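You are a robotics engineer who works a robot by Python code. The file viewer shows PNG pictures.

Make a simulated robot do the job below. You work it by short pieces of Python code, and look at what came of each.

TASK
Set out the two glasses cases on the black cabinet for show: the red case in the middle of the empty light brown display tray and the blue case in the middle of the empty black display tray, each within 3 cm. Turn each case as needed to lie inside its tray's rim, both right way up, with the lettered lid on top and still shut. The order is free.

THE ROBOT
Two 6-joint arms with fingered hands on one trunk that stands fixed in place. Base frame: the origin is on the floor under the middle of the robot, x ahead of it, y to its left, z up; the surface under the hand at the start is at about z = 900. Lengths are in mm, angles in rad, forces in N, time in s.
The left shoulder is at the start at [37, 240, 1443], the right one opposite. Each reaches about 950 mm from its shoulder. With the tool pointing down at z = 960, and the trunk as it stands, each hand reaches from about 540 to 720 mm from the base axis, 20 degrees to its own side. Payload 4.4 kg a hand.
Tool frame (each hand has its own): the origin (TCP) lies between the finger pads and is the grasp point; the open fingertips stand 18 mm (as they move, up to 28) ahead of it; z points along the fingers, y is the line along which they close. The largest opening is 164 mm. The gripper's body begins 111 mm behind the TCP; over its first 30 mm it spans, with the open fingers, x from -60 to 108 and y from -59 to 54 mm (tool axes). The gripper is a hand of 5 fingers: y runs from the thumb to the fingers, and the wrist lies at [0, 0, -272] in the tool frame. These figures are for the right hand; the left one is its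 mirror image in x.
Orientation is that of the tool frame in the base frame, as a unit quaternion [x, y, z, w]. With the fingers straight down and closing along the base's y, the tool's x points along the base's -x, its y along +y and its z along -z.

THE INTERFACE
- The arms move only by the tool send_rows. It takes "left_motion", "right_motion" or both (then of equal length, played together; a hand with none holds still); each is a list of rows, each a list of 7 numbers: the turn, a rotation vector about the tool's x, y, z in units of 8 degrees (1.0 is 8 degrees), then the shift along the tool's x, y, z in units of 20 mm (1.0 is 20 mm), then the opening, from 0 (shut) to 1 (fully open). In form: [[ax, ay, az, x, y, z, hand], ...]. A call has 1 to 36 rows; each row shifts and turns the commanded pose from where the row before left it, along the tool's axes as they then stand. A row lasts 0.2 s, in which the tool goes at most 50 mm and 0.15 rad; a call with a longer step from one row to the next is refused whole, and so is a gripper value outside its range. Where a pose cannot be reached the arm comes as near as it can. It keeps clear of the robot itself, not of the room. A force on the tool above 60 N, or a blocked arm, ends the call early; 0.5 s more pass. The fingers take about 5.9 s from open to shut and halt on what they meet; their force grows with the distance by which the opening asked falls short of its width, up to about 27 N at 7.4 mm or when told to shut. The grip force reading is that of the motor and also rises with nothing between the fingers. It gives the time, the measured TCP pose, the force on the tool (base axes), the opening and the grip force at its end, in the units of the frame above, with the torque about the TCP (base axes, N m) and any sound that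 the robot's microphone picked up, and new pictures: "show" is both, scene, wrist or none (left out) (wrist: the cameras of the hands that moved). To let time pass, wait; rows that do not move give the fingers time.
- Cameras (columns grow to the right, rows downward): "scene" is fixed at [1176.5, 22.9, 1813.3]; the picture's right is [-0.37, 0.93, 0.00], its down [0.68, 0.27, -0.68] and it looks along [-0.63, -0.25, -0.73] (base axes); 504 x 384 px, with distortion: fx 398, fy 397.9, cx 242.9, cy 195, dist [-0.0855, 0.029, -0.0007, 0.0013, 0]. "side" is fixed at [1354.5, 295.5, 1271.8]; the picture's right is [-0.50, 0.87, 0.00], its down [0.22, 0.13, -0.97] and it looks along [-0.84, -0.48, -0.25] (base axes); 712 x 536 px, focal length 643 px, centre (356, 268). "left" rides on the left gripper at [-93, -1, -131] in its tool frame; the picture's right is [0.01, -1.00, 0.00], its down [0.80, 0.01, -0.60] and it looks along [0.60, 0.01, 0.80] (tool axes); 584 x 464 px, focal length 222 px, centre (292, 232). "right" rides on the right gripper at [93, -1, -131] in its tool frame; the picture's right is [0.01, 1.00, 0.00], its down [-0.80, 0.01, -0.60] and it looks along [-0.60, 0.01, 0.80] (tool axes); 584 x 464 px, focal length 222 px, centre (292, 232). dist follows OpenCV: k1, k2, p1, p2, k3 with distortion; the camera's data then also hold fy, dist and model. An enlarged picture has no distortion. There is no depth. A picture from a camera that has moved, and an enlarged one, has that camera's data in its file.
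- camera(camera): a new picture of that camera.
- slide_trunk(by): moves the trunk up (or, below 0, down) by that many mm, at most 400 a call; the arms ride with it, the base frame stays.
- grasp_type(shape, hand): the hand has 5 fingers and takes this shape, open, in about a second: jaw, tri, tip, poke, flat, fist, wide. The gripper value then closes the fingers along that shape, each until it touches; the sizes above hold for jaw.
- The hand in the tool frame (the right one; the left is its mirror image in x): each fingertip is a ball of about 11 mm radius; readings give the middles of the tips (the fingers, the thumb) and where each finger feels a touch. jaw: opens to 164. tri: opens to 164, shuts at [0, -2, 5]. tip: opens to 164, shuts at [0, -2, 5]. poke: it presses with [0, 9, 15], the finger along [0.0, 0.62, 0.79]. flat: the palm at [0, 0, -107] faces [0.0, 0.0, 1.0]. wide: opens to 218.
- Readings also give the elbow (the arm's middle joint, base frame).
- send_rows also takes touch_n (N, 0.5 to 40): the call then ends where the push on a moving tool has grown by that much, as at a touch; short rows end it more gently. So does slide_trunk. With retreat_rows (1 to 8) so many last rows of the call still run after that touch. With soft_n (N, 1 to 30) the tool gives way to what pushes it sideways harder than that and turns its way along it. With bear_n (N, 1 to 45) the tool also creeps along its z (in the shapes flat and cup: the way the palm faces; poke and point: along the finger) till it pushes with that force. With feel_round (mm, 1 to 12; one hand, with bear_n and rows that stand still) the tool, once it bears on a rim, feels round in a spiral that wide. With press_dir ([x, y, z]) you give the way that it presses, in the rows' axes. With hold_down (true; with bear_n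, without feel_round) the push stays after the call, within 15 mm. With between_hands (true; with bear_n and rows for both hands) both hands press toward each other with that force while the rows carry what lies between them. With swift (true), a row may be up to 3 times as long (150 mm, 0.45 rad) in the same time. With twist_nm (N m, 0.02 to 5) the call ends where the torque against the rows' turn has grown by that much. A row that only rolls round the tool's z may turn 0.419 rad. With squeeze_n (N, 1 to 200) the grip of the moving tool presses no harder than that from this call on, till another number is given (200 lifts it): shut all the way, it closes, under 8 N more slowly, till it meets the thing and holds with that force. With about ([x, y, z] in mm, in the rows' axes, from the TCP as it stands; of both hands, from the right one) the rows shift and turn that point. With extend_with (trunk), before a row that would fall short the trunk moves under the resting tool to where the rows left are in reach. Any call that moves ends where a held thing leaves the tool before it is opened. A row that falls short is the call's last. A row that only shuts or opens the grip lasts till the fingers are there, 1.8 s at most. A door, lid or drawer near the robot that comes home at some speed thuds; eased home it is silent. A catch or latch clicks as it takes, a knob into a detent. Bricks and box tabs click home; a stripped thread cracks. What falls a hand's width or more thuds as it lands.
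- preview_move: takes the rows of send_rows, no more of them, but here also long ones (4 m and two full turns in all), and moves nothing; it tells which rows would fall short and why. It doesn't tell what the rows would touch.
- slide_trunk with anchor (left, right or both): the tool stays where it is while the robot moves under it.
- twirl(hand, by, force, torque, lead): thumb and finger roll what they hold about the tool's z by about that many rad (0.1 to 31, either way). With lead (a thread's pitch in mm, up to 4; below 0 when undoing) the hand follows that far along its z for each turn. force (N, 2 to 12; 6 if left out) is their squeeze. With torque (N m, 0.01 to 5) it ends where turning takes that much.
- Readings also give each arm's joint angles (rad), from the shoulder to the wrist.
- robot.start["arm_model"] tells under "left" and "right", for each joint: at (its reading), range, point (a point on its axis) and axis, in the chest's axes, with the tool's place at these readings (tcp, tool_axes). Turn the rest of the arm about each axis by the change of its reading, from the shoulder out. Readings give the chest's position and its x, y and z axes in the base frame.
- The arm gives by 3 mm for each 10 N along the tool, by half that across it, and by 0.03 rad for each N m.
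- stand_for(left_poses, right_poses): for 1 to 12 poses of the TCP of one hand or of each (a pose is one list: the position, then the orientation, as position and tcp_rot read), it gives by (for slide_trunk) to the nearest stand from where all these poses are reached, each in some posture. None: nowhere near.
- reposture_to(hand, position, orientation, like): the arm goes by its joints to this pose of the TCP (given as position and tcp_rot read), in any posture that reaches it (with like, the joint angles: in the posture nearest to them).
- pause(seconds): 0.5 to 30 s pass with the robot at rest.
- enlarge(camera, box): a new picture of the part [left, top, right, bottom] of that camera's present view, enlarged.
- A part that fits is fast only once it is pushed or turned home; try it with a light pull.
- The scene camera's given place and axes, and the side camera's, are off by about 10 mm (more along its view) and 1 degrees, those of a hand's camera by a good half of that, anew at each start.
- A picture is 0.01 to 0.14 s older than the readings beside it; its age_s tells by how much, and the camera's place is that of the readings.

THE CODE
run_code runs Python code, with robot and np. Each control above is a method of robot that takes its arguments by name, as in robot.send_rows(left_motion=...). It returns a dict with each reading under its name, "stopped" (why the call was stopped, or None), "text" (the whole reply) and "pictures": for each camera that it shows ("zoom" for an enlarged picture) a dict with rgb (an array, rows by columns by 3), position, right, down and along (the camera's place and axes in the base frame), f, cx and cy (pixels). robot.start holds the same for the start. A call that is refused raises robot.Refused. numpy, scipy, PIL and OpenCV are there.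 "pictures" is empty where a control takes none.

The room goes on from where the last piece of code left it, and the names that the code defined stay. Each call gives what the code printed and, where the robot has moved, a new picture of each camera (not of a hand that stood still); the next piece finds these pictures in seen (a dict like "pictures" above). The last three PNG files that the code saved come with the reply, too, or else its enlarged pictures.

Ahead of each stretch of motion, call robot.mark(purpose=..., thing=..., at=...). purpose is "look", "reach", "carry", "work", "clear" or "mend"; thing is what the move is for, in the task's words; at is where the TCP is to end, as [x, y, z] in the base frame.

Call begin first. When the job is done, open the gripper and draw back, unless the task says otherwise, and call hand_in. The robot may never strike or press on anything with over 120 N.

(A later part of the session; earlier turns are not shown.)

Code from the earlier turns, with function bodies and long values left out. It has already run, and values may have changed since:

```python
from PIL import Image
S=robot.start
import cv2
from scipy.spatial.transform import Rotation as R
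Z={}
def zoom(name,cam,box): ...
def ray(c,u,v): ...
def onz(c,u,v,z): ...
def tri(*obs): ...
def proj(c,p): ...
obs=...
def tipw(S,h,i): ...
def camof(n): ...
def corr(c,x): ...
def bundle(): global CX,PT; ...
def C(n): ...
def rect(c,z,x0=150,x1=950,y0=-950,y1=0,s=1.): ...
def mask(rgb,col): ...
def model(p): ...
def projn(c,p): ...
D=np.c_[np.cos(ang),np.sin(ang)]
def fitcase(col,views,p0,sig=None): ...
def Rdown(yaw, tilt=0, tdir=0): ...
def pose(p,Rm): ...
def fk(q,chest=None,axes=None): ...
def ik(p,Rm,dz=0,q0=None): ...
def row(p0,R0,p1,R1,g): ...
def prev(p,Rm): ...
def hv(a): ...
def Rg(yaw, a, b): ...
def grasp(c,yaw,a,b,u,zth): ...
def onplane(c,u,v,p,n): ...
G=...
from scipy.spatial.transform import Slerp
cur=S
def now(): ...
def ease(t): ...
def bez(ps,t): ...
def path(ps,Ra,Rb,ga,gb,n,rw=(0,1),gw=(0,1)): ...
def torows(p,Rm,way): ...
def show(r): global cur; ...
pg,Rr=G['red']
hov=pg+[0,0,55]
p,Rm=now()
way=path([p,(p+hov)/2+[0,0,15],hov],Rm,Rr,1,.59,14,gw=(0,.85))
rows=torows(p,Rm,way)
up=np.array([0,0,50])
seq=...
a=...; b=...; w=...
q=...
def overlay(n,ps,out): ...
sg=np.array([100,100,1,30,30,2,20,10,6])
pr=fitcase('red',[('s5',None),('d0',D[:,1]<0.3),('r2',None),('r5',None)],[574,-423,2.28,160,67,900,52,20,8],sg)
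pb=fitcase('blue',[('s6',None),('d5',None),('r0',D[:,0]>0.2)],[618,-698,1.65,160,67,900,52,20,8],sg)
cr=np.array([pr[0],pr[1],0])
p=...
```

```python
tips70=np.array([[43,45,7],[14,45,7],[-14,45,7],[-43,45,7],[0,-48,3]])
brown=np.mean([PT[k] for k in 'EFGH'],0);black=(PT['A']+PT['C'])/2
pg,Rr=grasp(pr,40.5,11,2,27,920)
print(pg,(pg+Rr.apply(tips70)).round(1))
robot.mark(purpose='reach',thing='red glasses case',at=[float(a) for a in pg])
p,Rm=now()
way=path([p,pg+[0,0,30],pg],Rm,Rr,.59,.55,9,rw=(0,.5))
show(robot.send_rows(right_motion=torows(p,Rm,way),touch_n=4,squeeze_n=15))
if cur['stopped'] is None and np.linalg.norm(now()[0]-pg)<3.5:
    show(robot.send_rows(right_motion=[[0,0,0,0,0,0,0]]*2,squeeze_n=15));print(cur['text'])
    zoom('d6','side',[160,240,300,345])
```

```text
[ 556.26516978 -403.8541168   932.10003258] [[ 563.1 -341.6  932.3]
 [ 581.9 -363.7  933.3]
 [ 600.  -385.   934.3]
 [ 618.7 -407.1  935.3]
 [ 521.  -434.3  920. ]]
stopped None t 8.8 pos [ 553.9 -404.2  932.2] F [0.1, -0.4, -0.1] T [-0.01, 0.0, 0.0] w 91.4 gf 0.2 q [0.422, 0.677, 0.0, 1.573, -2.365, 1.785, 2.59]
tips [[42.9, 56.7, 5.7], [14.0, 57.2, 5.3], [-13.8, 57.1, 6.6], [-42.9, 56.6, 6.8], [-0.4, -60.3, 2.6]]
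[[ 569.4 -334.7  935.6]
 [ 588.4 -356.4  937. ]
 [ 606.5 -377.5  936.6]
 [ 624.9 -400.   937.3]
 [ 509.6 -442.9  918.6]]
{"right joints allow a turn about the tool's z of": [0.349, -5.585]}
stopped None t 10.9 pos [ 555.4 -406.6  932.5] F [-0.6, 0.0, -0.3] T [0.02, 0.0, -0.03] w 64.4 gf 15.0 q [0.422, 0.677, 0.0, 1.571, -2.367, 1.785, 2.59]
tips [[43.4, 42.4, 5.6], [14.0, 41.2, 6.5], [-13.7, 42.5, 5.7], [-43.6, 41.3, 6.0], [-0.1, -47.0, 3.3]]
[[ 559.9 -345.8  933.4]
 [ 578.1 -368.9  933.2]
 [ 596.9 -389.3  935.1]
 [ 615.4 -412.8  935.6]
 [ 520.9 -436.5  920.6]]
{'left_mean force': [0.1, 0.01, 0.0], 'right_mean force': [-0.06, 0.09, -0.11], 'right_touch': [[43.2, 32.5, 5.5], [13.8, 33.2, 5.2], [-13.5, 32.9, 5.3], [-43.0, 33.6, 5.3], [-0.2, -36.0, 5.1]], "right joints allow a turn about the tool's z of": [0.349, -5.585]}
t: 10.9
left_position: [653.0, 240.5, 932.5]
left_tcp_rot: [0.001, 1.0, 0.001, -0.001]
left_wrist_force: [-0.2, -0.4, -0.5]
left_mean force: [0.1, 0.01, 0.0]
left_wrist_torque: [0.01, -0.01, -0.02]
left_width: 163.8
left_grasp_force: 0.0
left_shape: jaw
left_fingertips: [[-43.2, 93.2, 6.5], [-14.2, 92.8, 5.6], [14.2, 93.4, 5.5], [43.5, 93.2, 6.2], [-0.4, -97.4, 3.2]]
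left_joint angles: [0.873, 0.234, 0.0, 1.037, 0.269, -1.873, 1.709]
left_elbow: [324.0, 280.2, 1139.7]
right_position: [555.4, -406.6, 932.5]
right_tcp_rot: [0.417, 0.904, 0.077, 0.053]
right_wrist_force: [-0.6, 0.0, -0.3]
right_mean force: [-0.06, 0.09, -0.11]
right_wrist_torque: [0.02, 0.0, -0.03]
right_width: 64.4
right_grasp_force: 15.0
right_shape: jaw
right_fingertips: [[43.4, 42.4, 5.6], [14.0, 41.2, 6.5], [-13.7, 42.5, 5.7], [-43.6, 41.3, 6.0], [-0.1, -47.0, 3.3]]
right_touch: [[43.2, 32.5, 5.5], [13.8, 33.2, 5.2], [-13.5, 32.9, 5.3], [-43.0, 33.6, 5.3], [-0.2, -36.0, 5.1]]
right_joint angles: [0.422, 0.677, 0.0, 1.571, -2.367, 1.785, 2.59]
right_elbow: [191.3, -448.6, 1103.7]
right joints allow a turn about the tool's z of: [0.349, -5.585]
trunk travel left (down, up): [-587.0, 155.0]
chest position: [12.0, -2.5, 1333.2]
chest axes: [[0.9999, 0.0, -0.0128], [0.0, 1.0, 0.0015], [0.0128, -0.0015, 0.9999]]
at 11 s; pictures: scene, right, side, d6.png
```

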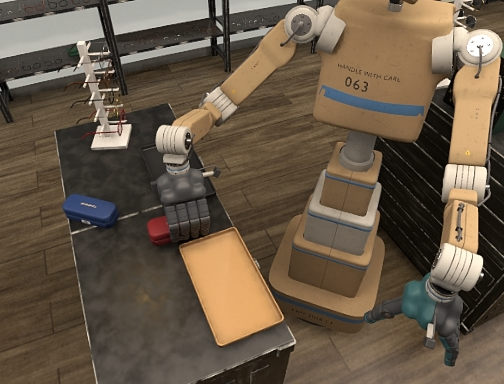

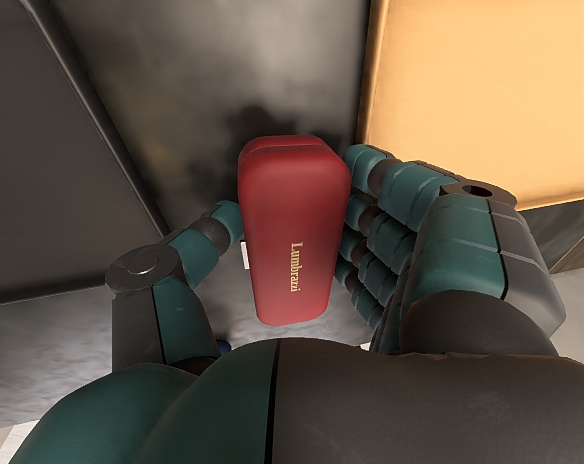

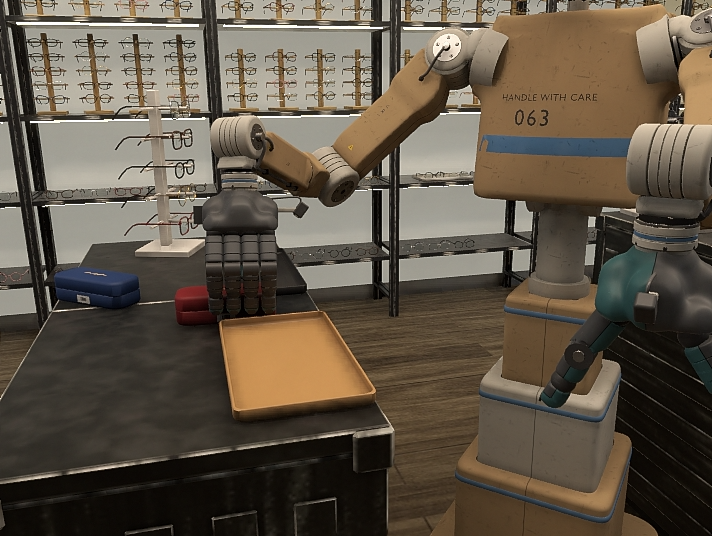

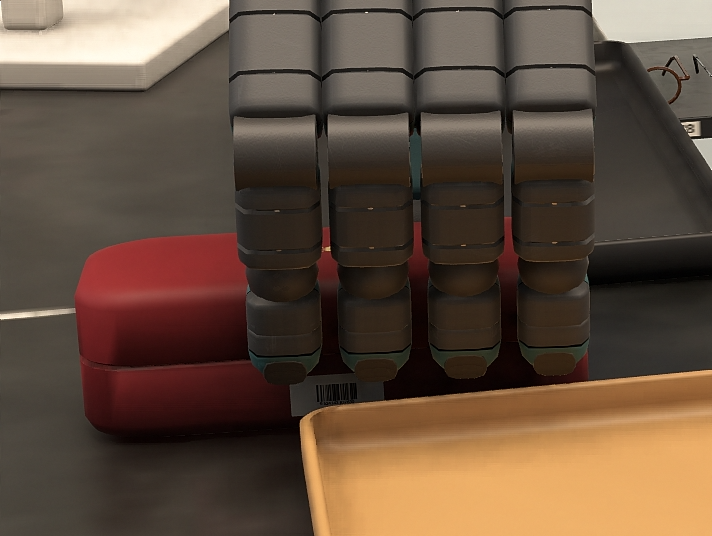

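```python
Z['r6']=seen['right']
pgr,Rgr=now()
def placepose(pg,Rg_,case,tray,dz=3):
    Q=R.from_euler('z',np.radians(225)-case[2]);c=np.array([case[0],case[1],0]);t=np.array([tray[0],tray[1],dz])
    return t+Q.apply(pg-c),Q*Rg_
pp,Rp=placepose(pgr,Rgr,pr,brown);print(pp)
robot.mark(purpose='carry',thing='red glasses case',at=[float(a) for a in pp])
way=path([pgr,pgr+[0,0,25],pgr+[2,3,45]],Rgr,Rgr,0,0,5)
show(robot.send_rows(right_motion=torows(pgr,Rgr,way)))
zoom('d6','side',[160,225,300,330])
```

```text
[ 660.34743616 -240.46857171  935.5       ]
stopped None t 12.3 pos [ 556.9 -402.3  976.7] F [-0.1, -0.6, -1.4] T [0.02, 0.03, -0.02] w 64.4 gf 15.4 q [0.476, 0.721, 0.0, 1.618, -2.307, 1.864, 2.646]
tips [[43.4, 42.4, 5.6], [14.0, 41.2, 6.5], [-13.7, 42.5, 5.7], [-43.6, 41.3, 6.0], [-0.1, -47.0, 3.3]]
[[ 561.4 -341.5  977.6]
 [ 579.6 -364.6  977.4]
 [ 598.4 -385.   979.3]
 [ 616.9 -408.5  979.8]
 [ 522.4 -432.2  964.8]]
{'right_touch': [[43.3, 32.7, 5.3], [14.4, 32.9, 4.9], [-14.7, 32.9, 5.1], [-42.8, 33.1, 4.9], [0.1, -36.2, 5.6]], "right joints allow a turn about the tool's z of": [0.349, -5.585]}
at 12 s; pictures: scene, right, side, d6.png
```

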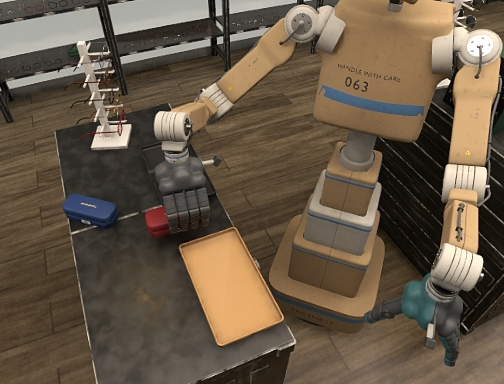

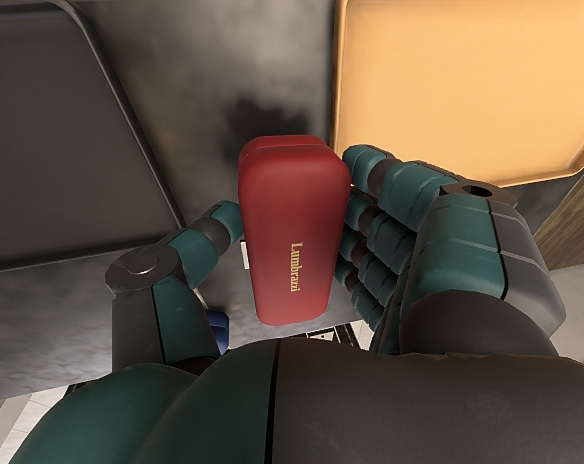

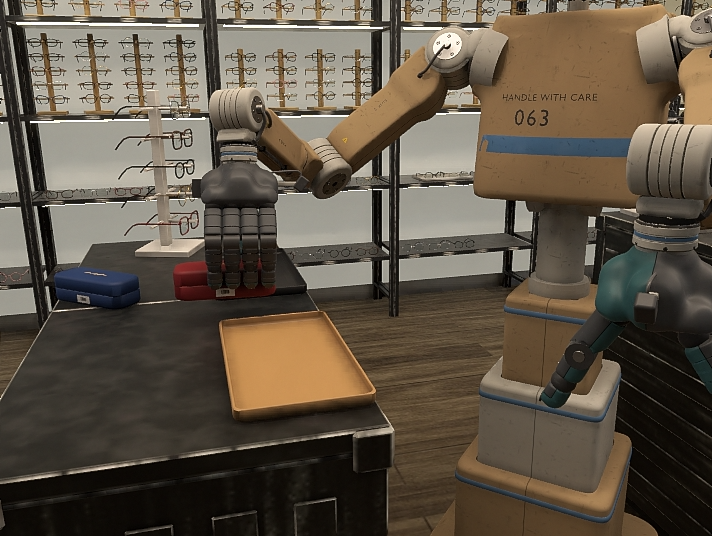

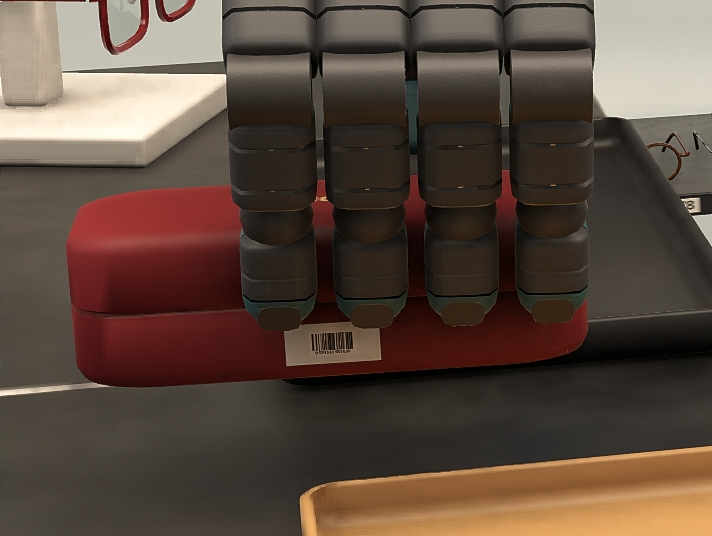

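```python
p,Rm=now()
e=pp+[0,0,18]
way=path([p,p*.6+e*.4+[0,0,22],e+[-5,-8,32],e],Rm,Rp,0,0,18,rw=(0,.88))
rows=torows(p,Rm,way);print(np.abs(rows).max(0))
t=robot.preview_move(right_motion=rows)['text'];print(t)
if t.startswith('every'):
    show(robot.send_rows(right_motion=rows))
    zoom('d7','side',[200,270,400,430]);zoom('s7','scene',[160,215,310,355])
```

```text
[0.02941112 0.17068055 0.91414657 0.5008238  0.81136148 0.23822356
 0.        ]
every row is in reach
right fingertips at the last pose, as now bent (base frame): [[600.0, -241.0, 955.0], [620.0, -220.0, 956.0], [640.0, -201.0, 957.0], [661.0, -180.0, 958.0], [693.0, -272.0, 943.0]]
stopped None t 16.1 pos [ 661.4 -240.7  954.8] F [-0.3, 0.3, -0.7] T [-0.02, 0.03, -0.02] w 64.4 gf 14.9 q [1.005, 0.314, 0.0, 0.798, -2.658, 1.869, 0.885]
tips [[43.4, 42.4, 5.6], [14.0, 41.2, 6.5], [-13.7, 42.5, 5.7], [-43.6, 41.3, 6.0], [-0.1, -47.0, 3.3]]
[[ 600.5 -241.3  955.2]
 [ 622.  -221.2  955.3]
 [ 640.7 -200.8  957.5]
 [ 662.6 -180.5  958.2]
 [ 694.1 -272.5  943. ]]
{'right_touch': [[42.3, 32.4, 5.9], [14.1, 33.5, 5.1], [-13.8, 32.3, 4.1], [-42.5, 33.2, 5.0], [-0.2, -35.9, 5.1]], "right joints allow a turn about the tool's z of": [2.094, -3.84]}
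at 16 s; pictures: scene, right, side, d7.png, s7.png
```

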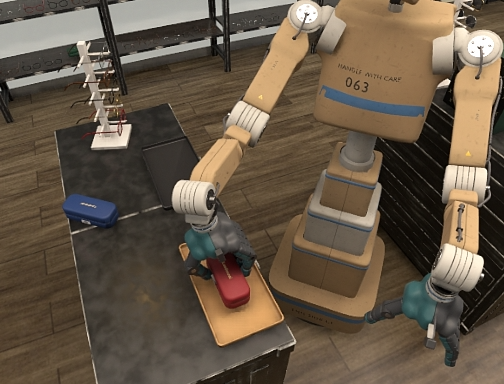

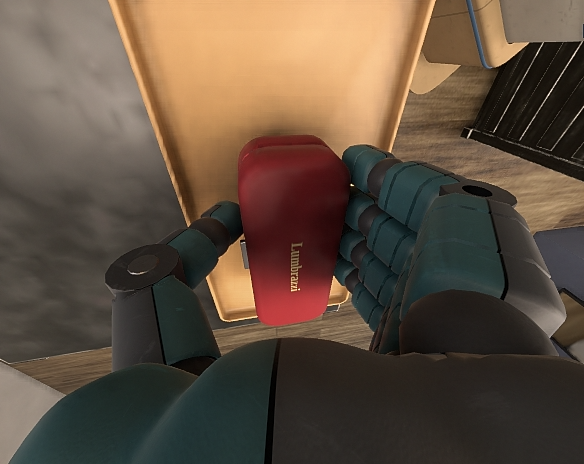

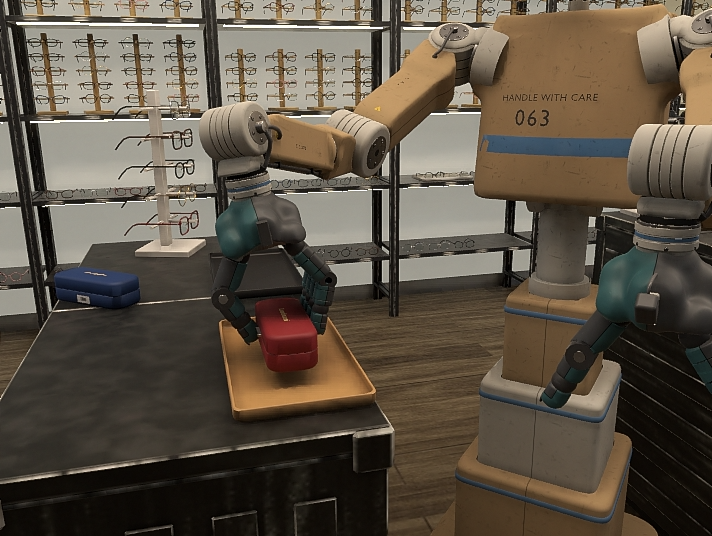

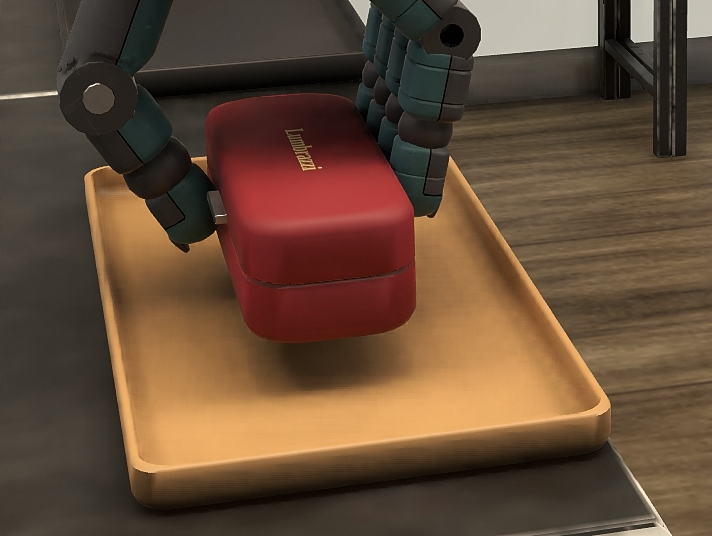

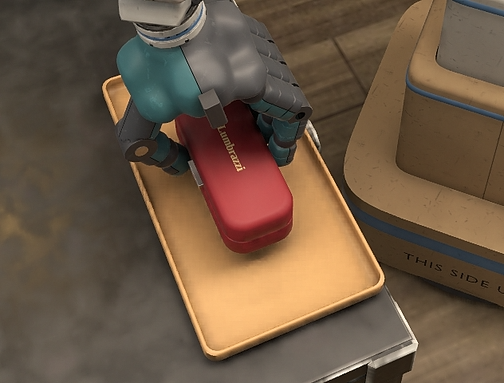

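```python
print(tri((C('s7'),231,150),(C('d7'),300,150)),brown)
p,Rm=now()
way=[(p+[0,0,-d],Rm,0) for d in (4,8,11,13,15,17,18.5,20,21.5,23,24.5)]
show(robot.send_rows(right_motion=torows(p,Rm,way),touch_n=2.5))
zoom('d7','side',[200,270,400,430])
```

```text
(array([ 684.47541047, -218.80825887,  975.55197495]), [0.5, 0.5]) [ 677.10781056 -220.95374422  917.77877939]
stopped stopped in row 10 (right hand): the force on the tool changed by as much as was asked; the commanded pose now lies on the row's line, as far along as the tool got t 18.5 pos [ 660.8 -239.4  935.9] F [-0.4, -0.3, -1.5] T [-0.02, 0.04, 0.0] w 64.4 gf 15.4 q [0.995, 0.302, 0.0, 0.764, -2.672, 1.827, 0.871]
tips [[43.4, 42.4, 5.6], [14.0, 41.2, 6.5], [-13.7, 42.5, 5.7], [-43.6, 41.3, 6.0], [-0.1, -47.0, 3.3]]
[[ 599.9 -239.9  936.5]
 [ 621.4 -219.8  936.5]
 [ 640.2 -199.5  938.5]
 [ 662.1 -179.1  939.1]
 [ 693.4 -271.3  924.1]]
{'right_touch': [[43.1, 32.8, 4.7], [14.2, 33.2, 4.3], [-14.5, 33.6, 5.1], [-43.6, 32.5, 5.2], [0.2, -36.0, 5.2]], "right joints allow a turn about the tool's z of": [2.094, -3.84], 'stopped in row 10 (right hand)': "the force on the tool changed by as much as was asked; the commanded pose now lies on the row's line, as far along as the tool got"}
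at 19 s; pictures: scene, right, side, d7.png
```

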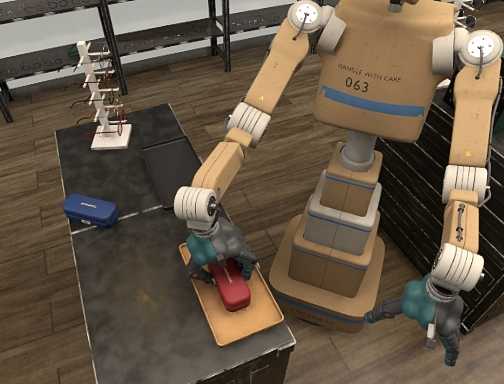

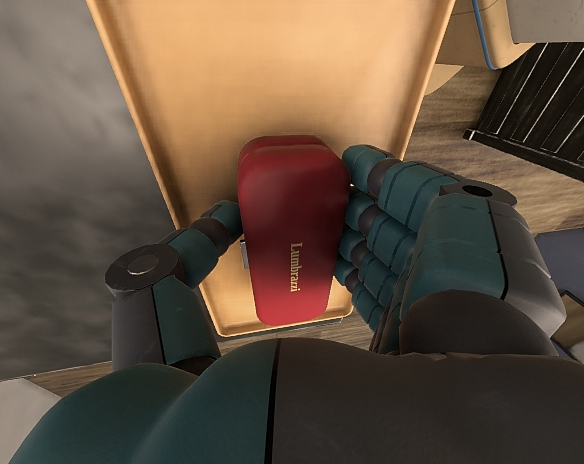

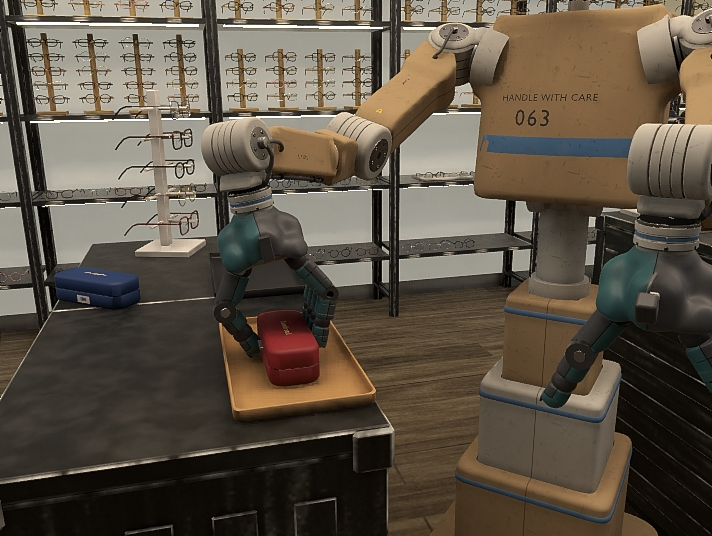

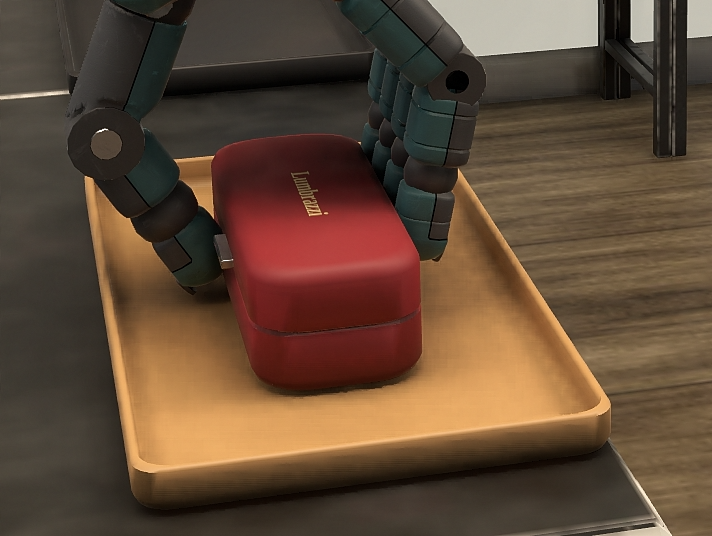

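```python
p,Rm=now()
top=p+[0,0,58]
pgb,Rb=grasp(pb,4.8,10,7,27,919);print(pgb,(pgb+Rb.apply(tips70)).round(1),ik(pgb,Rb,-100)[:2])
hb=pgb+[0,0,58]
w1=[(p,Rm,.55)]+path([p,top],Rm,Rm,.55,.55,6)
w2=path([top,top*.7+hb*.3+[0,0,18],top*.15+hb*.85+[0,0,35],hb],Rm,Rb,.55,.59,22,rw=(0,.95),gw=(0,.1))
t=robot.preview_move(right_motion=torows(p,Rm,w1+w2+[(pgb,Rb,.59)]))['text'];print(t,np.abs(torows(p,Rm,w1+w2)).max(0))
if t.startswith('every'):
    robot.mark(purpose='clear',thing='red glasses case',at=[float(a) for a in top])
    show(robot.send_rows(right_motion=torows(p,Rm,w1)))
    if cur['stopped'] is None and cur['right_width']>85:
        robot.mark(purpose='reach',thing='blue glasses case',at=[float(a) for a in pgb])
        show(robot.send_rows(right_motion=torows(top,Rm,w2),show='wrist'))
        Z['r7']=cur['pictures']['right'];overlay('r7',[pb],'ov.png')
        zoom('s7','scene',[160,215,310,355])
```

```text
[ 614.51435434 -673.05022603  930.2465256 ] [[ 656.8 -627.   926. ]
 [ 658.9 -655.8  929.5]
 [ 660.9 -683.5  932.9]
 [ 663.  -712.2  936.4]
 [ 568.  -677.8  919. ]] (array([ 0.92383025,  0.83527166,  0.        ,  0.34351068, -2.5543062 ,
        1.28935057,  2.50452694]), np.float64(1.3029808764622821e-12))
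every row is in reach
right fingertips at the last pose, as now bent (base frame): [[653.0, -628.0, 927.0], [655.0, -657.0, 930.0], [657.0, -685.0, 934.0], [659.0, -713.0, 937.0], [568.0, -679.0, 919.0]] [0.07869536 0.19208198 0.95544448 0.7799029  1.50849447 0.61223201
 0.59      ]
stopped None t 22.1 pos [ 661.7 -241.   993.8] F [-0.1, 0.1, -0.8] T [0.01, 0.01, 0.02] w 89.1 gf 0.0 q [1.03, 0.333, 0.0, 0.86, -2.634, 1.953, 0.916]
tips [[42.5, 56.8, 5.7], [14.3, 56.0, 6.2], [-13.4, 56.1, 6.1], [-43.3, 56.5, 6.4], [-0.1, -59.0, 3.0]]
[[ 591.3 -231.1  996.7]
 [ 611.7 -211.6  997.2]
 [ 631.1 -191.9  998.3]
 [ 651.9 -170.4  999.2]
 [ 702.9 -281.1  980.3]]
{"right joints allow a turn about the tool's z of": [2.094, -3.84]}
stopped None t 26.8 pos [ 613.8 -675.3  987.1] F [-0.7, 0.1, -0.2] T [-0.02, 0.01, 0.02] w 95.1 gf 0.1 q [0.817, 0.916, 0.0, 0.688, -2.482, 1.511, 2.62]
tips [[43.4, 58.6, 5.5], [14.1, 58.7, 5.5], [-14.2, 59.5, 6.4], [-43.9, 58.8, 6.0], [0.0, -62.0, 3.1]]
[[ 669.1 -627.5  986.5]
 [ 671.3 -656.5  990. ]
 [ 674.4 -684.5  992.7]
 [ 675.8 -713.9  996.6]
 [ 553.5 -681.4  973.5]]
{"right joints allow a turn about the tool's z of": [0.349, -5.585]}
at 27 s; pictures: scene, right, side, ov.png, s7.png
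```

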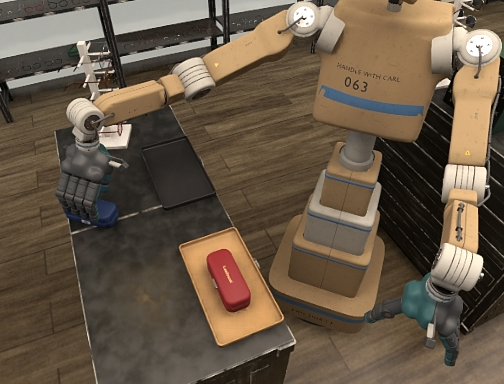

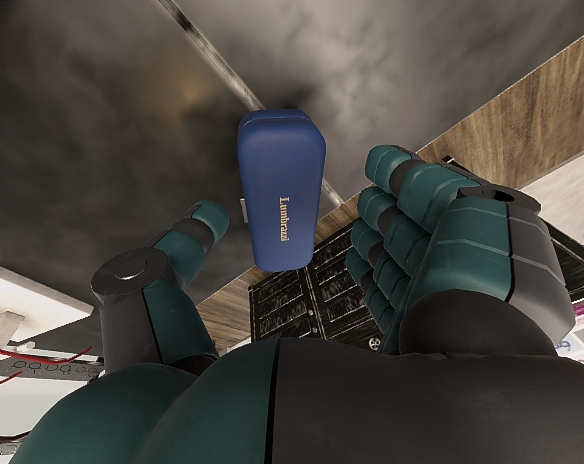

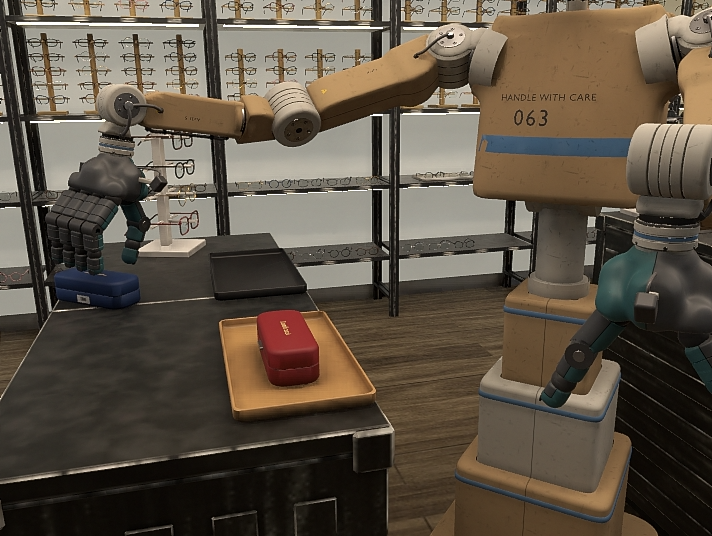

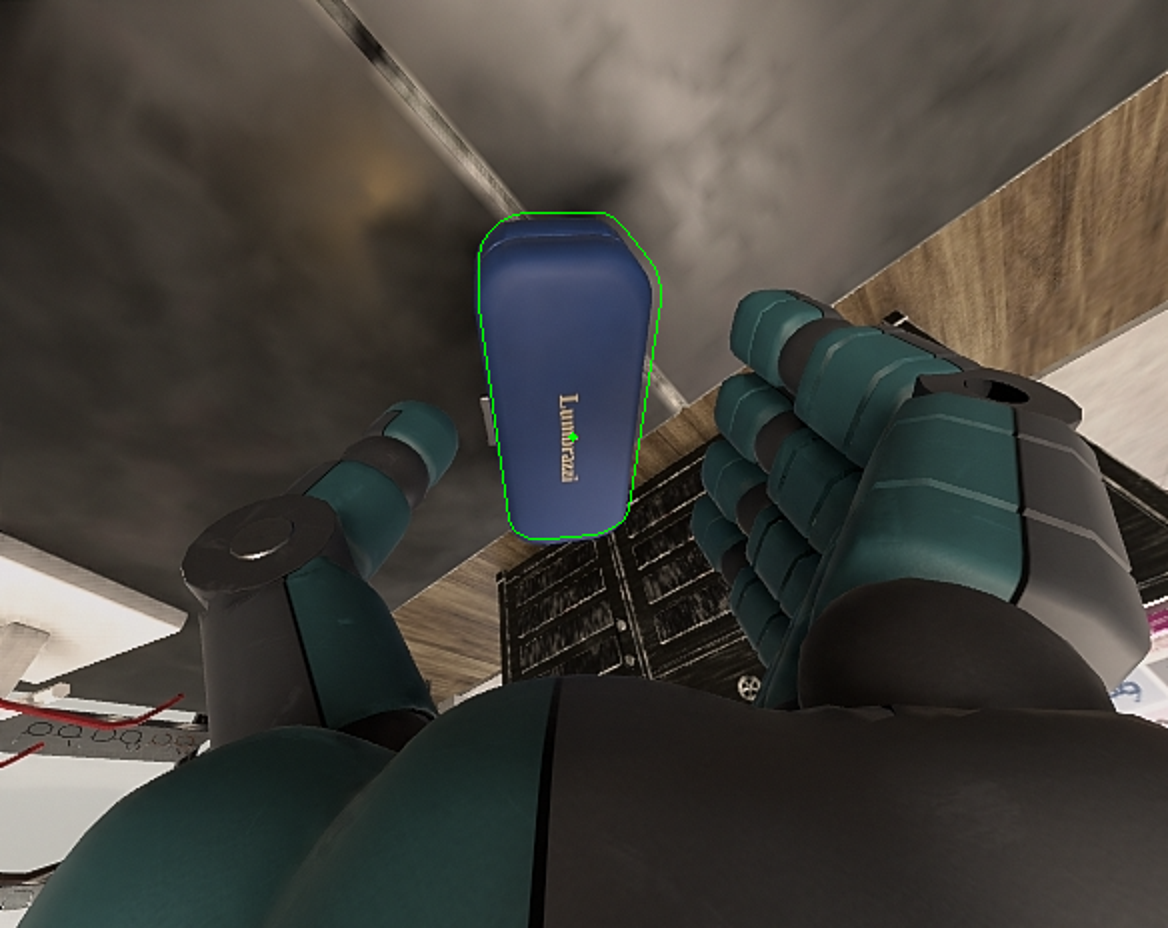

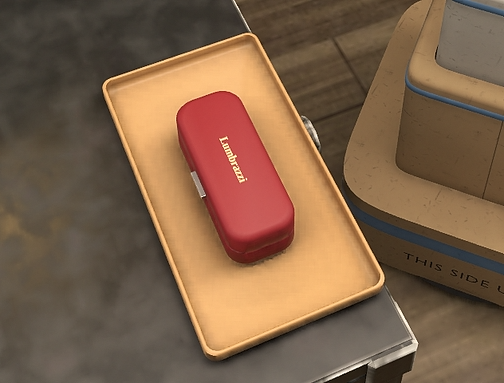

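```python
pb[0]-=1
pgb,Rb=grasp(pb,4.8,10,7,26,919)
robot.mark(purpose='reach',thing='blue glasses case',at=[float(a) for a in pgb])
p,Rm=now()
way=path([p,pgb+[0,0,30],pgb],Rm,Rb,.58,.55,9,rw=(0,.5))
show(robot.send_rows(right_motion=torows(p,Rm,way),touch_n=4,squeeze_n=15))
if cur['stopped'] is None and np.linalg.norm(now()[0]-pgb)<4:
    show(robot.send_rows(right_motion=[[0,0,0,0,0,0,0]]*2,squeeze_n=15))
zoom('d6','side',[30,225,170,330])
```

```text
stopped None t 30.4 pos [ 613.7 -672.5  931.8] F [-0.8, -0.3, -0.3] T [0.03, 0.0, 0.0] w 89.6 gf 0.1 q [0.798, 0.864, 0.0, 0.59, -2.503, 1.391, 2.59]
tips [[42.6, 57.6, 5.6], [14.5, 56.9, 6.2], [-13.4, 57.4, 6.3], [-43.7, 57.0, 6.9], [0.2, -59.6, 3.3]]
[[ 668.1 -625.6  930.9]
 [ 669.6 -653.5  933.6]
 [ 672.1 -681.1  937. ]
 [ 674.  -711.2  940.1]
 [ 555.8 -678.2  918.5]]
{"right joints allow a turn about the tool's z of": [0.349, -5.585]}
stopped None t 32.4 pos [ 613.9 -672.6  931.5] F [0.1, -0.3, 0.8] T [0.0, 0.02, -0.01] w 64.0 gf 15.1 q [0.798, 0.864, 0.0, 0.59, -2.501, 1.389, 2.59]
tips [[43.6, 42.8, 6.1], [14.2, 42.8, 6.0], [-13.8, 43.3, 5.4], [-42.9, 43.3, 6.3], [0.3, -46.9, 3.2]]
[[ 653.8 -626.1  927.6]
 [ 655.9 -655.2  931.2]
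 [ 658.4 -682.8  935.3]
 [ 660.6 -711.7  937.9]
 [ 568.5 -677.   920.3]]
{'left_mean force': [0.23, 0.07, 0.02], 'right_mean force': [0.1, -0.26, 0.09], 'right_touch': [[42.6, 32.3, 5.8], [13.7, 32.6, 5.0], [-14.0, 33.3, 4.5], [-43.1, 32.6, 5.5], [-1.0, -36.7, 4.9]], "right joints allow a turn about the tool's z of": [0.349, -5.585]}
at 32 s; pictures: scene, right, side, d6.png
```

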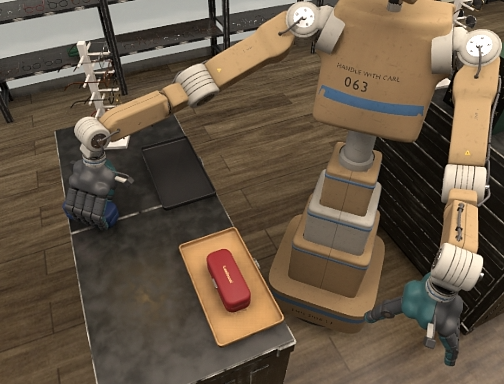

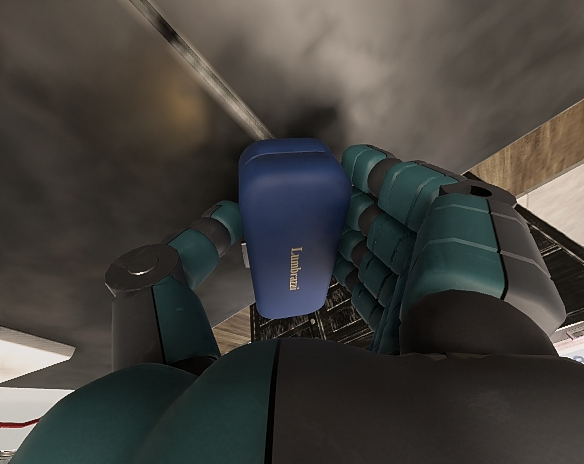

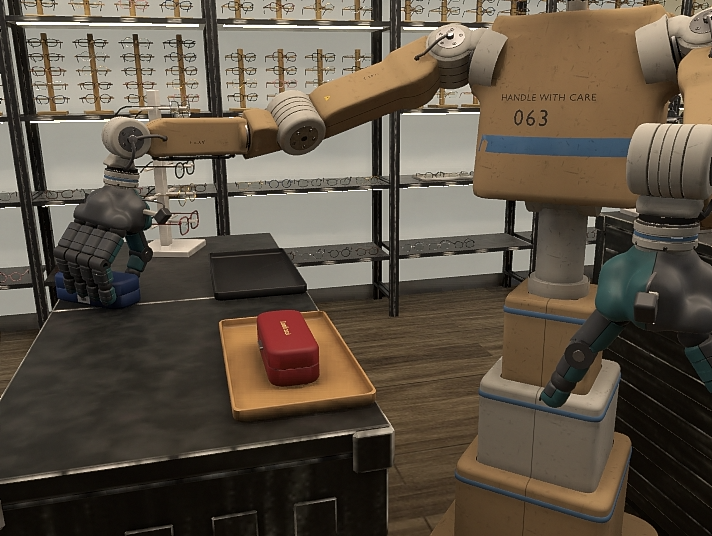

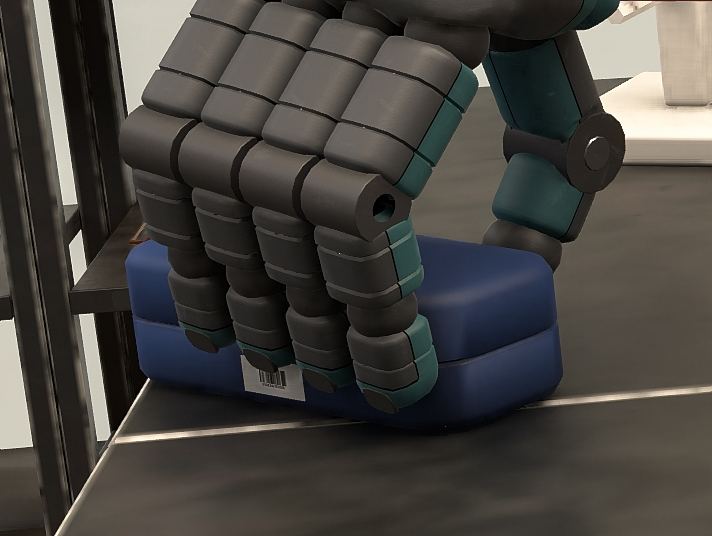

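```python
print('glasses',tri((C('s3'),264,291),(C('d2'),328,355)),tri((C('s3'),210,100),(C('d2'),303,75)))
pgB,RgB=now()
pp,Rp=placepose(pgB,RgB,pb,black);print(pp,ik(pp,Rp,-100)[2][3:].round(0))
e=pp+[0,0,18]
way=path([pgB,pgB+[0,0,50],pgB+[-25,15,75],(pgB+e)/2+[0,15,50],e+[15,0,40],e],RgB,Rp,0,0,30,rw=(.17,.9))
rows=torows(pgB,RgB,way);print(np.abs(rows).max(0));print(np.array([w[0] for w in way]).round(0)[::2])
t=robot.preview_move(right_motion=rows+[row(e,Rp,pp-[0,0,5],Rp,0)])['text'];print(t)
if t.startswith('every'):
    robot.mark(purpose='carry',thing='blue glasses case',at=[float(a) for a in pp])
    show(robot.send_rows(right_motion=rows))
    zoom('d7','side',[180,205,330,318]);zoom('s7','scene',[120,125,240,216])
```

```text
glasses (array([ 274.85934623, -802.58539109,  969.53795926]), [1.8, 1.8]) (array([ 287.45604304, -792.84718758, 1233.05353662]), [1.6, 1.6])
[ 321.80972833 -573.51530089  934.5       ] [[  13. -591. 1267.]
 [ 113. -624. 1242.]
 [ 331. -630. 1200.]
 [ 330. -618. 1147.]]
[0.11245961 0.15855153 0.90730535 1.05742367 0.4051355  0.32315267
 0.        ]
[[ 614. -673.  935.]
 [ 613. -672.  944.]
 [ 610. -671.  955.]
 [ 604. -667.  967.]
 [ 591. -662.  977.]
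 [ 571. -653.  985.]
 [ 543. -642.  990.]
 [ 508. -629.  992.]
 [ 469. -615.  991.]
 [ 429. -602.  988.]
 [ 392. -591.  984.]
 [ 363. -583.  977.]
 [ 341. -577.  970.]
 [ 329. -574.  962.]
 [ 323. -574.  955.]]
every row is in reach
right fingertips at the last pose, as now bent (base frame): [[260.0, -573.0, 924.0], [281.0, -553.0, 927.0], [300.0, -533.0, 931.0], [321.0, -513.0, 934.0], [354.0, -606.0, 917.0]]
stopped None t 39.1 pos [ 319.6 -572.5  950.2] F [-1.0, -0.5, -0.9] T [-0.05, 0.04, -0.03] w 63.9 gf 15.2 q [-0.297, 1.524, 0.0, 1.665, -1.421, 1.319, 0.733]
tips [[43.6, 42.8, 6.1], [14.2, 42.8, 6.0], [-13.8, 43.3, 5.4], [-42.9, 43.3, 6.3], [0.3, -46.9, 3.2]]
[[ 258.3 -572.2  946.1]
 [ 279.1 -551.7  949.8]
 [ 298.6 -532.   953.8]
 [ 319.1 -511.5  956.5]
 [ 352.4 -604.3  939.2]]
{'right_touch': [[43.7, 32.6, 4.7], [14.5, 32.9, 4.4], [-13.5, 32.7, 4.8], [-42.8, 32.5, 5.2], [0.0, -36.0, 5.0]], "right joints allow a turn about the tool's z of": [2.269, -3.665]}
at 39 s; pictures: scene, right, side, d7.png, s7.png
```

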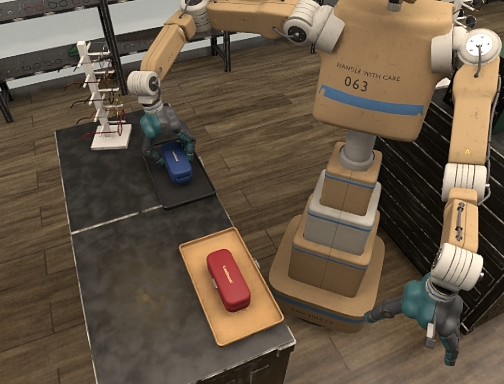

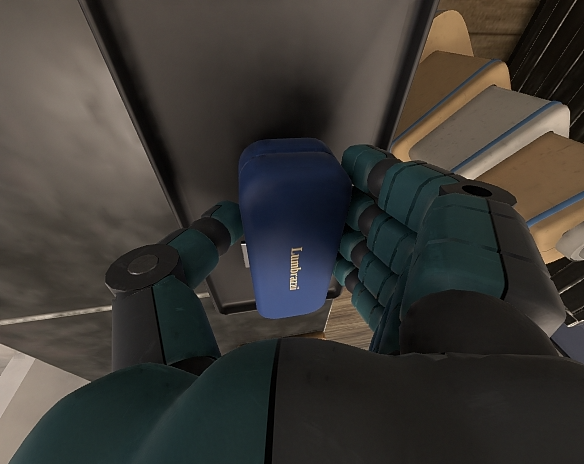

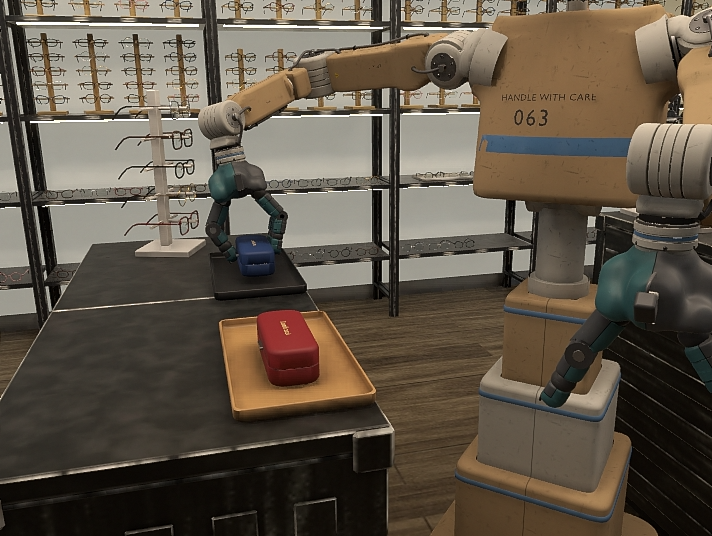

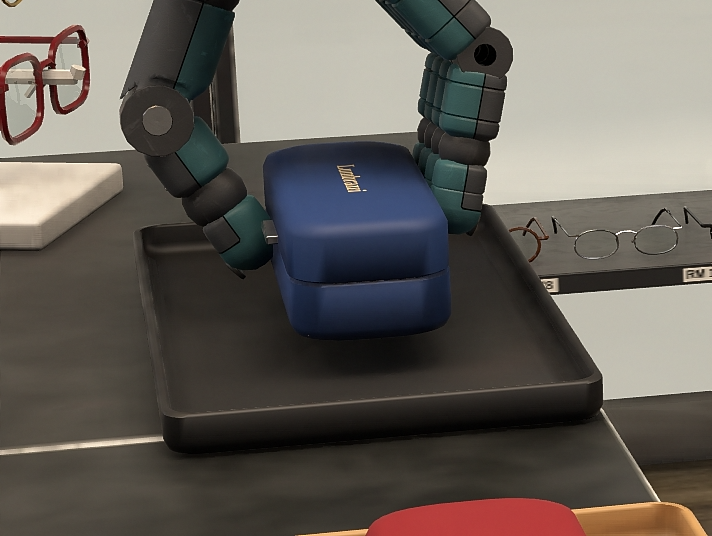

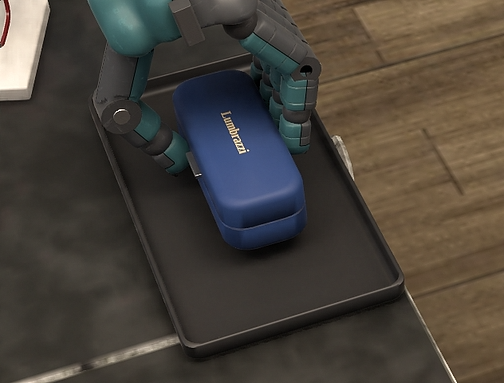

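```python
print(tri((C('s7'),234,133),(C('d7'),349,178)),black)
p,Rm=now()
way=[(p+[0,0,-d],Rm,0) for d in (4,7,10,12,13.5,15,16.5,18,19.5,21,22.5)]
show(robot.send_rows(right_motion=torows(p,Rm,way),touch_n=2.5))
zoom('d7','side',[180,205,330,318])
p,Rm=now()
end=np.array([400,-500,1075.]);Re=Rdown(130,6,60)
wc=[(p,Rm,.55)]+path([p,p+[0,0,70],p+[0,0,115],end],Rm,Re,.55,.9,14,rw=(.45,1),gw=(.25,1))
print(np.array([w[0] for w in wc]).round(0))
print(robot.preview_move(right_motion=torows(p,Rm,wc))['text'])
q=cur['right_joint angles']
for p1,R1,g in wc:
    q,e_,pts=ik(p1,R1,-100,q);print(q.round(2),round(e_,1),pts[3].round(0))
```

```text
(array([ 343.00666234, -549.81969624,  970.94454715]), [0.1, 0.1]) [ 342.35317605 -554.4052206   915.00376956]
stopped stopped in row 9 (right hand): the force on the tool changed by as much as was asked; the commanded pose now lies on the row's line, as far along as the tool got t 41.4 pos [ 321.9 -573.   935.7] F [-0.3, 0.9, -0.2] T [0.02, 0.0, 0.0] w 63.9 gf 14.8 q [-0.264, 1.45, 0.0, 1.648, -1.491, 1.358, 0.731]
tips [[43.1, 41.6, 5.9], [14.6, 41.5, 5.7], [-14.7, 42.3, 5.9], [-42.8, 41.9, 6.5], [0.3, -46.9, 3.2]]
[[ 261.8 -573.2  931.8]
 [ 282.1 -553.5  935.4]
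 [ 302.2 -532.5  938.9]
 [ 322.3 -513.   941.6]
 [ 354.7 -604.8  924.6]]
{'right_touch': [[43.1, 33.2, 4.6], [13.0, 32.3, 4.6], [-14.3, 33.3, 5.0], [-43.0, 32.3, 4.9], [0.2, -36.2, 4.7]], "right joints allow a turn about the tool's z of": [2.269, -3.665], 'stopped in row 9 (right hand)': "the force on the tool changed by as much as was asked; the commanded pose now lies on the row's line, as far along as the tool got"}
[[ 322. -573.  936.]
 [ 322. -573.  943.]
 [ 322. -573.  953.]
 [ 322. -573.  966.]
 [ 323. -572.  980.]
 [ 324. -571.  994.]
 [ 327. -568. 1009.]
 [ 332. -564. 1022.]
 [ 338. -558. 1035.]
 [ 347. -549. 1046.]
 [ 358. -540. 1055.]
 [ 370. -528. 1062.]
 [ 382. -517. 1068.]
 [ 392. -507. 1072.]
 [ 400. -500. 1075.]]
right hand would fall short: row 9 (row 9: the arm can't take that pose from this posture; short by 16.0 mm and 0.017 rad; another posture of the arm reaches the last pose; with extend_with the robot looks for a place from which the rows are in reach)
right fingertips at the last pose, as now bent (base frame): [[339.0, -496.0, 1065.0], [361.0, -478.0, 1068.0], [383.0, -460.0, 1071.0], [405.0, -441.0, 1074.0], [429.0, -537.0, 1070.0]]
[-0.2   1.39  0.    1.61 -1.55  1.43  0.73] 0.0 [  13. -592. 1268.]
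[-0.21  1.41  0.    1.62 -1.52  1.42  0.73] 0.0 [  13. -593. 1277.]
[-0.22  1.45  0.    1.63 -1.49  1.41  0.73] 0.0 [  13. -595. 1290.]
[-0.24  1.5   0.    1.64 -1.44  1.39  0.74] 0.0 [  14. -597. 1307.]
[-0.26  1.56  0.    1.65 -1.38  1.36  0.74] 0.0 [  16. -598. 1327.]
[-0.28  1.62  0.    1.66 -1.32  1.34  0.74] 0.0 [  19. -598. 1347.]
[-0.29  1.67  0.    1.67 -1.27  1.32  0.74] 0.0 [  23. -596. 1366.]
[-0.31  1.74  0.    1.68 -1.22  1.29  0.75] 0.0 [  28. -594. 1387.]
[-0.33  1.8   0.    1.71 -1.17  1.24  0.77] 0.0 [  34. -590. 1408.]
[-0.32  1.83  0.    1.73 -1.17  1.23  0.82] 0.0 [  38. -587. 1417.]
[-0.23  1.78  0.    1.77 -1.24  1.29  0.91] 0.0 [  38. -591. 1403.]
[-0.12  1.7   0.    1.79 -1.34  1.38  1.01] 0.0 [  40. -595. 1376.]
[-0.02  1.61  0.    1.82 -1.43  1.48  1.09] 0.0 [  48. -597. 1348.]
[ 0.06  1.53  0.    1.84 -1.51  1.56  1.15] 0.0 [  59. -596. 1323.]
[ 0.11  1.48  0.    1.85 -1.56  1.62  1.19] 0.0 [  68. -594. 1306.]
at 41 s; pictures: scene, right, side, d7.png
```

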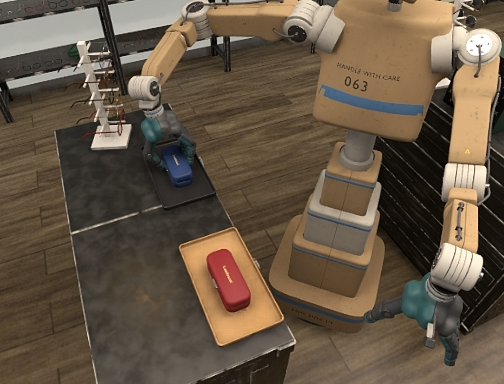

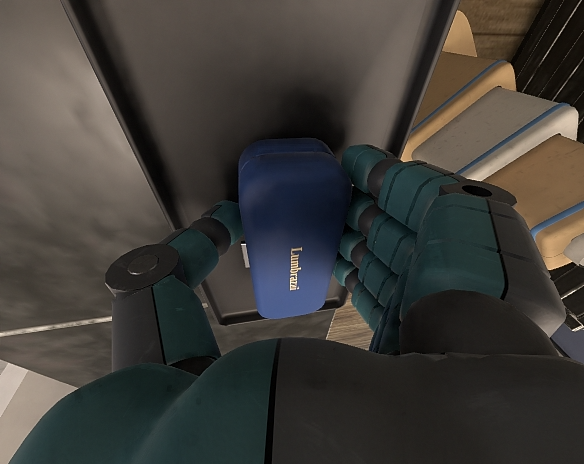

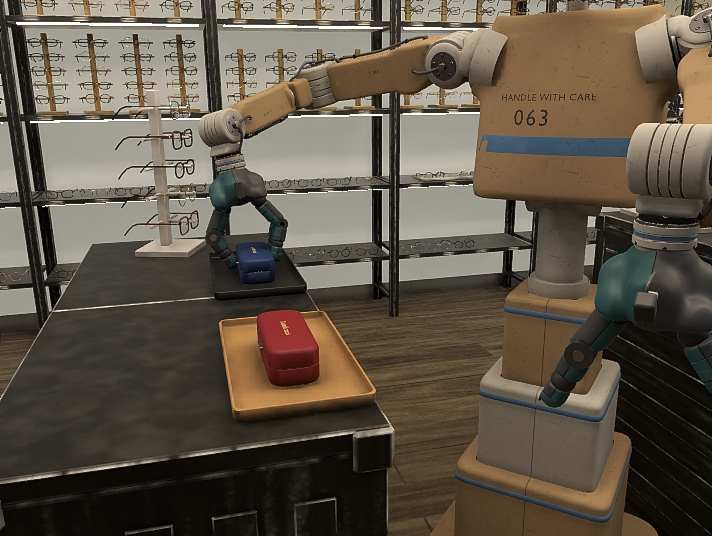

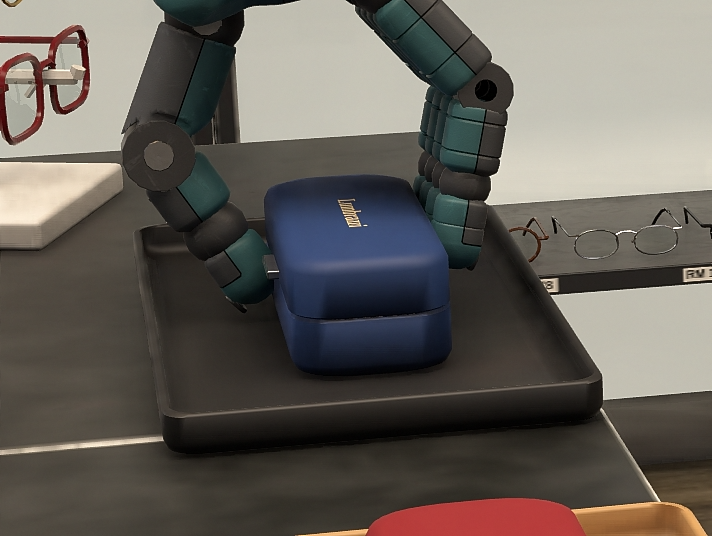

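```python
p,Rm=now()
end=np.array([425,-495,1070.]);Re=Rdown(130,7,60)
wc=[(p,Rm,.55)]+path([p,p+[0,0,55],p+[30,25,85],end],Rm,Re,.55,.9,14,rw=(.3,.9),gw=(.25,1))
rows=torows(p,Rm,wc)
for p1,R1,g in wc[:10]:
    w=g*164/2+11
    T=p1+R1.apply([[43,w,6],[-43,w,6],[0,-w-3,3]])-[black[0],black[1],0]
    print(np.c_[T@hv(45),T@hv(135),T[:,2]].round(0).tolist())
t=robot.preview_move(right_motion=rows)['text'];print(t)
if t.startswith('every'):
    robot.mark(purpose='clear',thing='blue glasses case',at=[float(a) for a in end])
    show(robot.send_rows(right_motion=rows))
    zoom('d8','side',[180,230,400,425]);zoom('s8','scene',[120,125,240,216]);zoom('s9','scene',[160,215,310,355])
```

```text
[[-70.0, 58.0, 934.0], [15.0, 57.0, 945.0], [-26.0, -56.0, 923.0]]
[[-70.0, 58.0, 940.0], [15.0, 57.0, 950.0], [-26.0, -56.0, 928.0]]
[[-69.0, 58.0, 948.0], [16.0, 57.0, 958.0], [-26.0, -56.0, 936.0]]
[[-68.0, 58.0, 958.0], [18.0, 57.0, 968.0], [-24.0, -57.0, 946.0]]
[[-64.0, 59.0, 969.0], [21.0, 58.0, 979.0], [-20.0, -58.0, 957.0]]
[[-58.0, 61.0, 980.0], [27.0, 60.0, 991.0], [-15.0, -62.0, 968.0]]
[[-49.0, 63.0, 992.0], [36.0, 61.0, 1002.0], [-7.0, -66.0, 981.0]]
[[-38.0, 65.0, 1003.0], [47.0, 62.0, 1013.0], [2.0, -70.0, 993.0]]
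[[-24.0, 67.0, 1013.0], [61.0, 63.0, 1023.0], [14.0, -75.0, 1005.0]]
[[-8.0, 68.0, 1024.0], [77.0, 63.0, 1034.0], [28.0, -79.0, 1018.0]]
every row is in reach
right fingertips at the last pose, as now bent (base frame): [[364.0, -491.0, 1060.0], [386.0, -473.0, 1064.0], [408.0, -455.0, 1067.0], [430.0, -436.0, 1070.0], [454.0, -532.0, 1065.0]]
stopped None t 46.5 pos [ 423.2 -496.9 1069.5] F [0.4, 0.7, -0.4] T [-0.02, 0.0, 0.02] w 149.0 gf 0.0 q [0.169, 1.414, 0.0, 1.826, -1.602, 1.66, 1.192]
tips [[42.9, 85.4, 7.1], [14.3, 85.0, 6.3], [-13.7, 84.7, 6.6], [-43.0, 84.1, 8.1], [-1.2, -89.2, 2.7]]
[[ 336.  -458.1 1060.8]
 [ 358.  -440.3 1064.9]
 [ 379.6 -422.7 1067.9]
 [ 402.4 -404.4 1069.9]
 [ 481.7 -564.  1063.4]]
{"right joints allow a turn about the tool's z of": [1.745, -4.189]}
at 47 s; pictures: scene, right, side, d8.png, s8.png, s9.png
```

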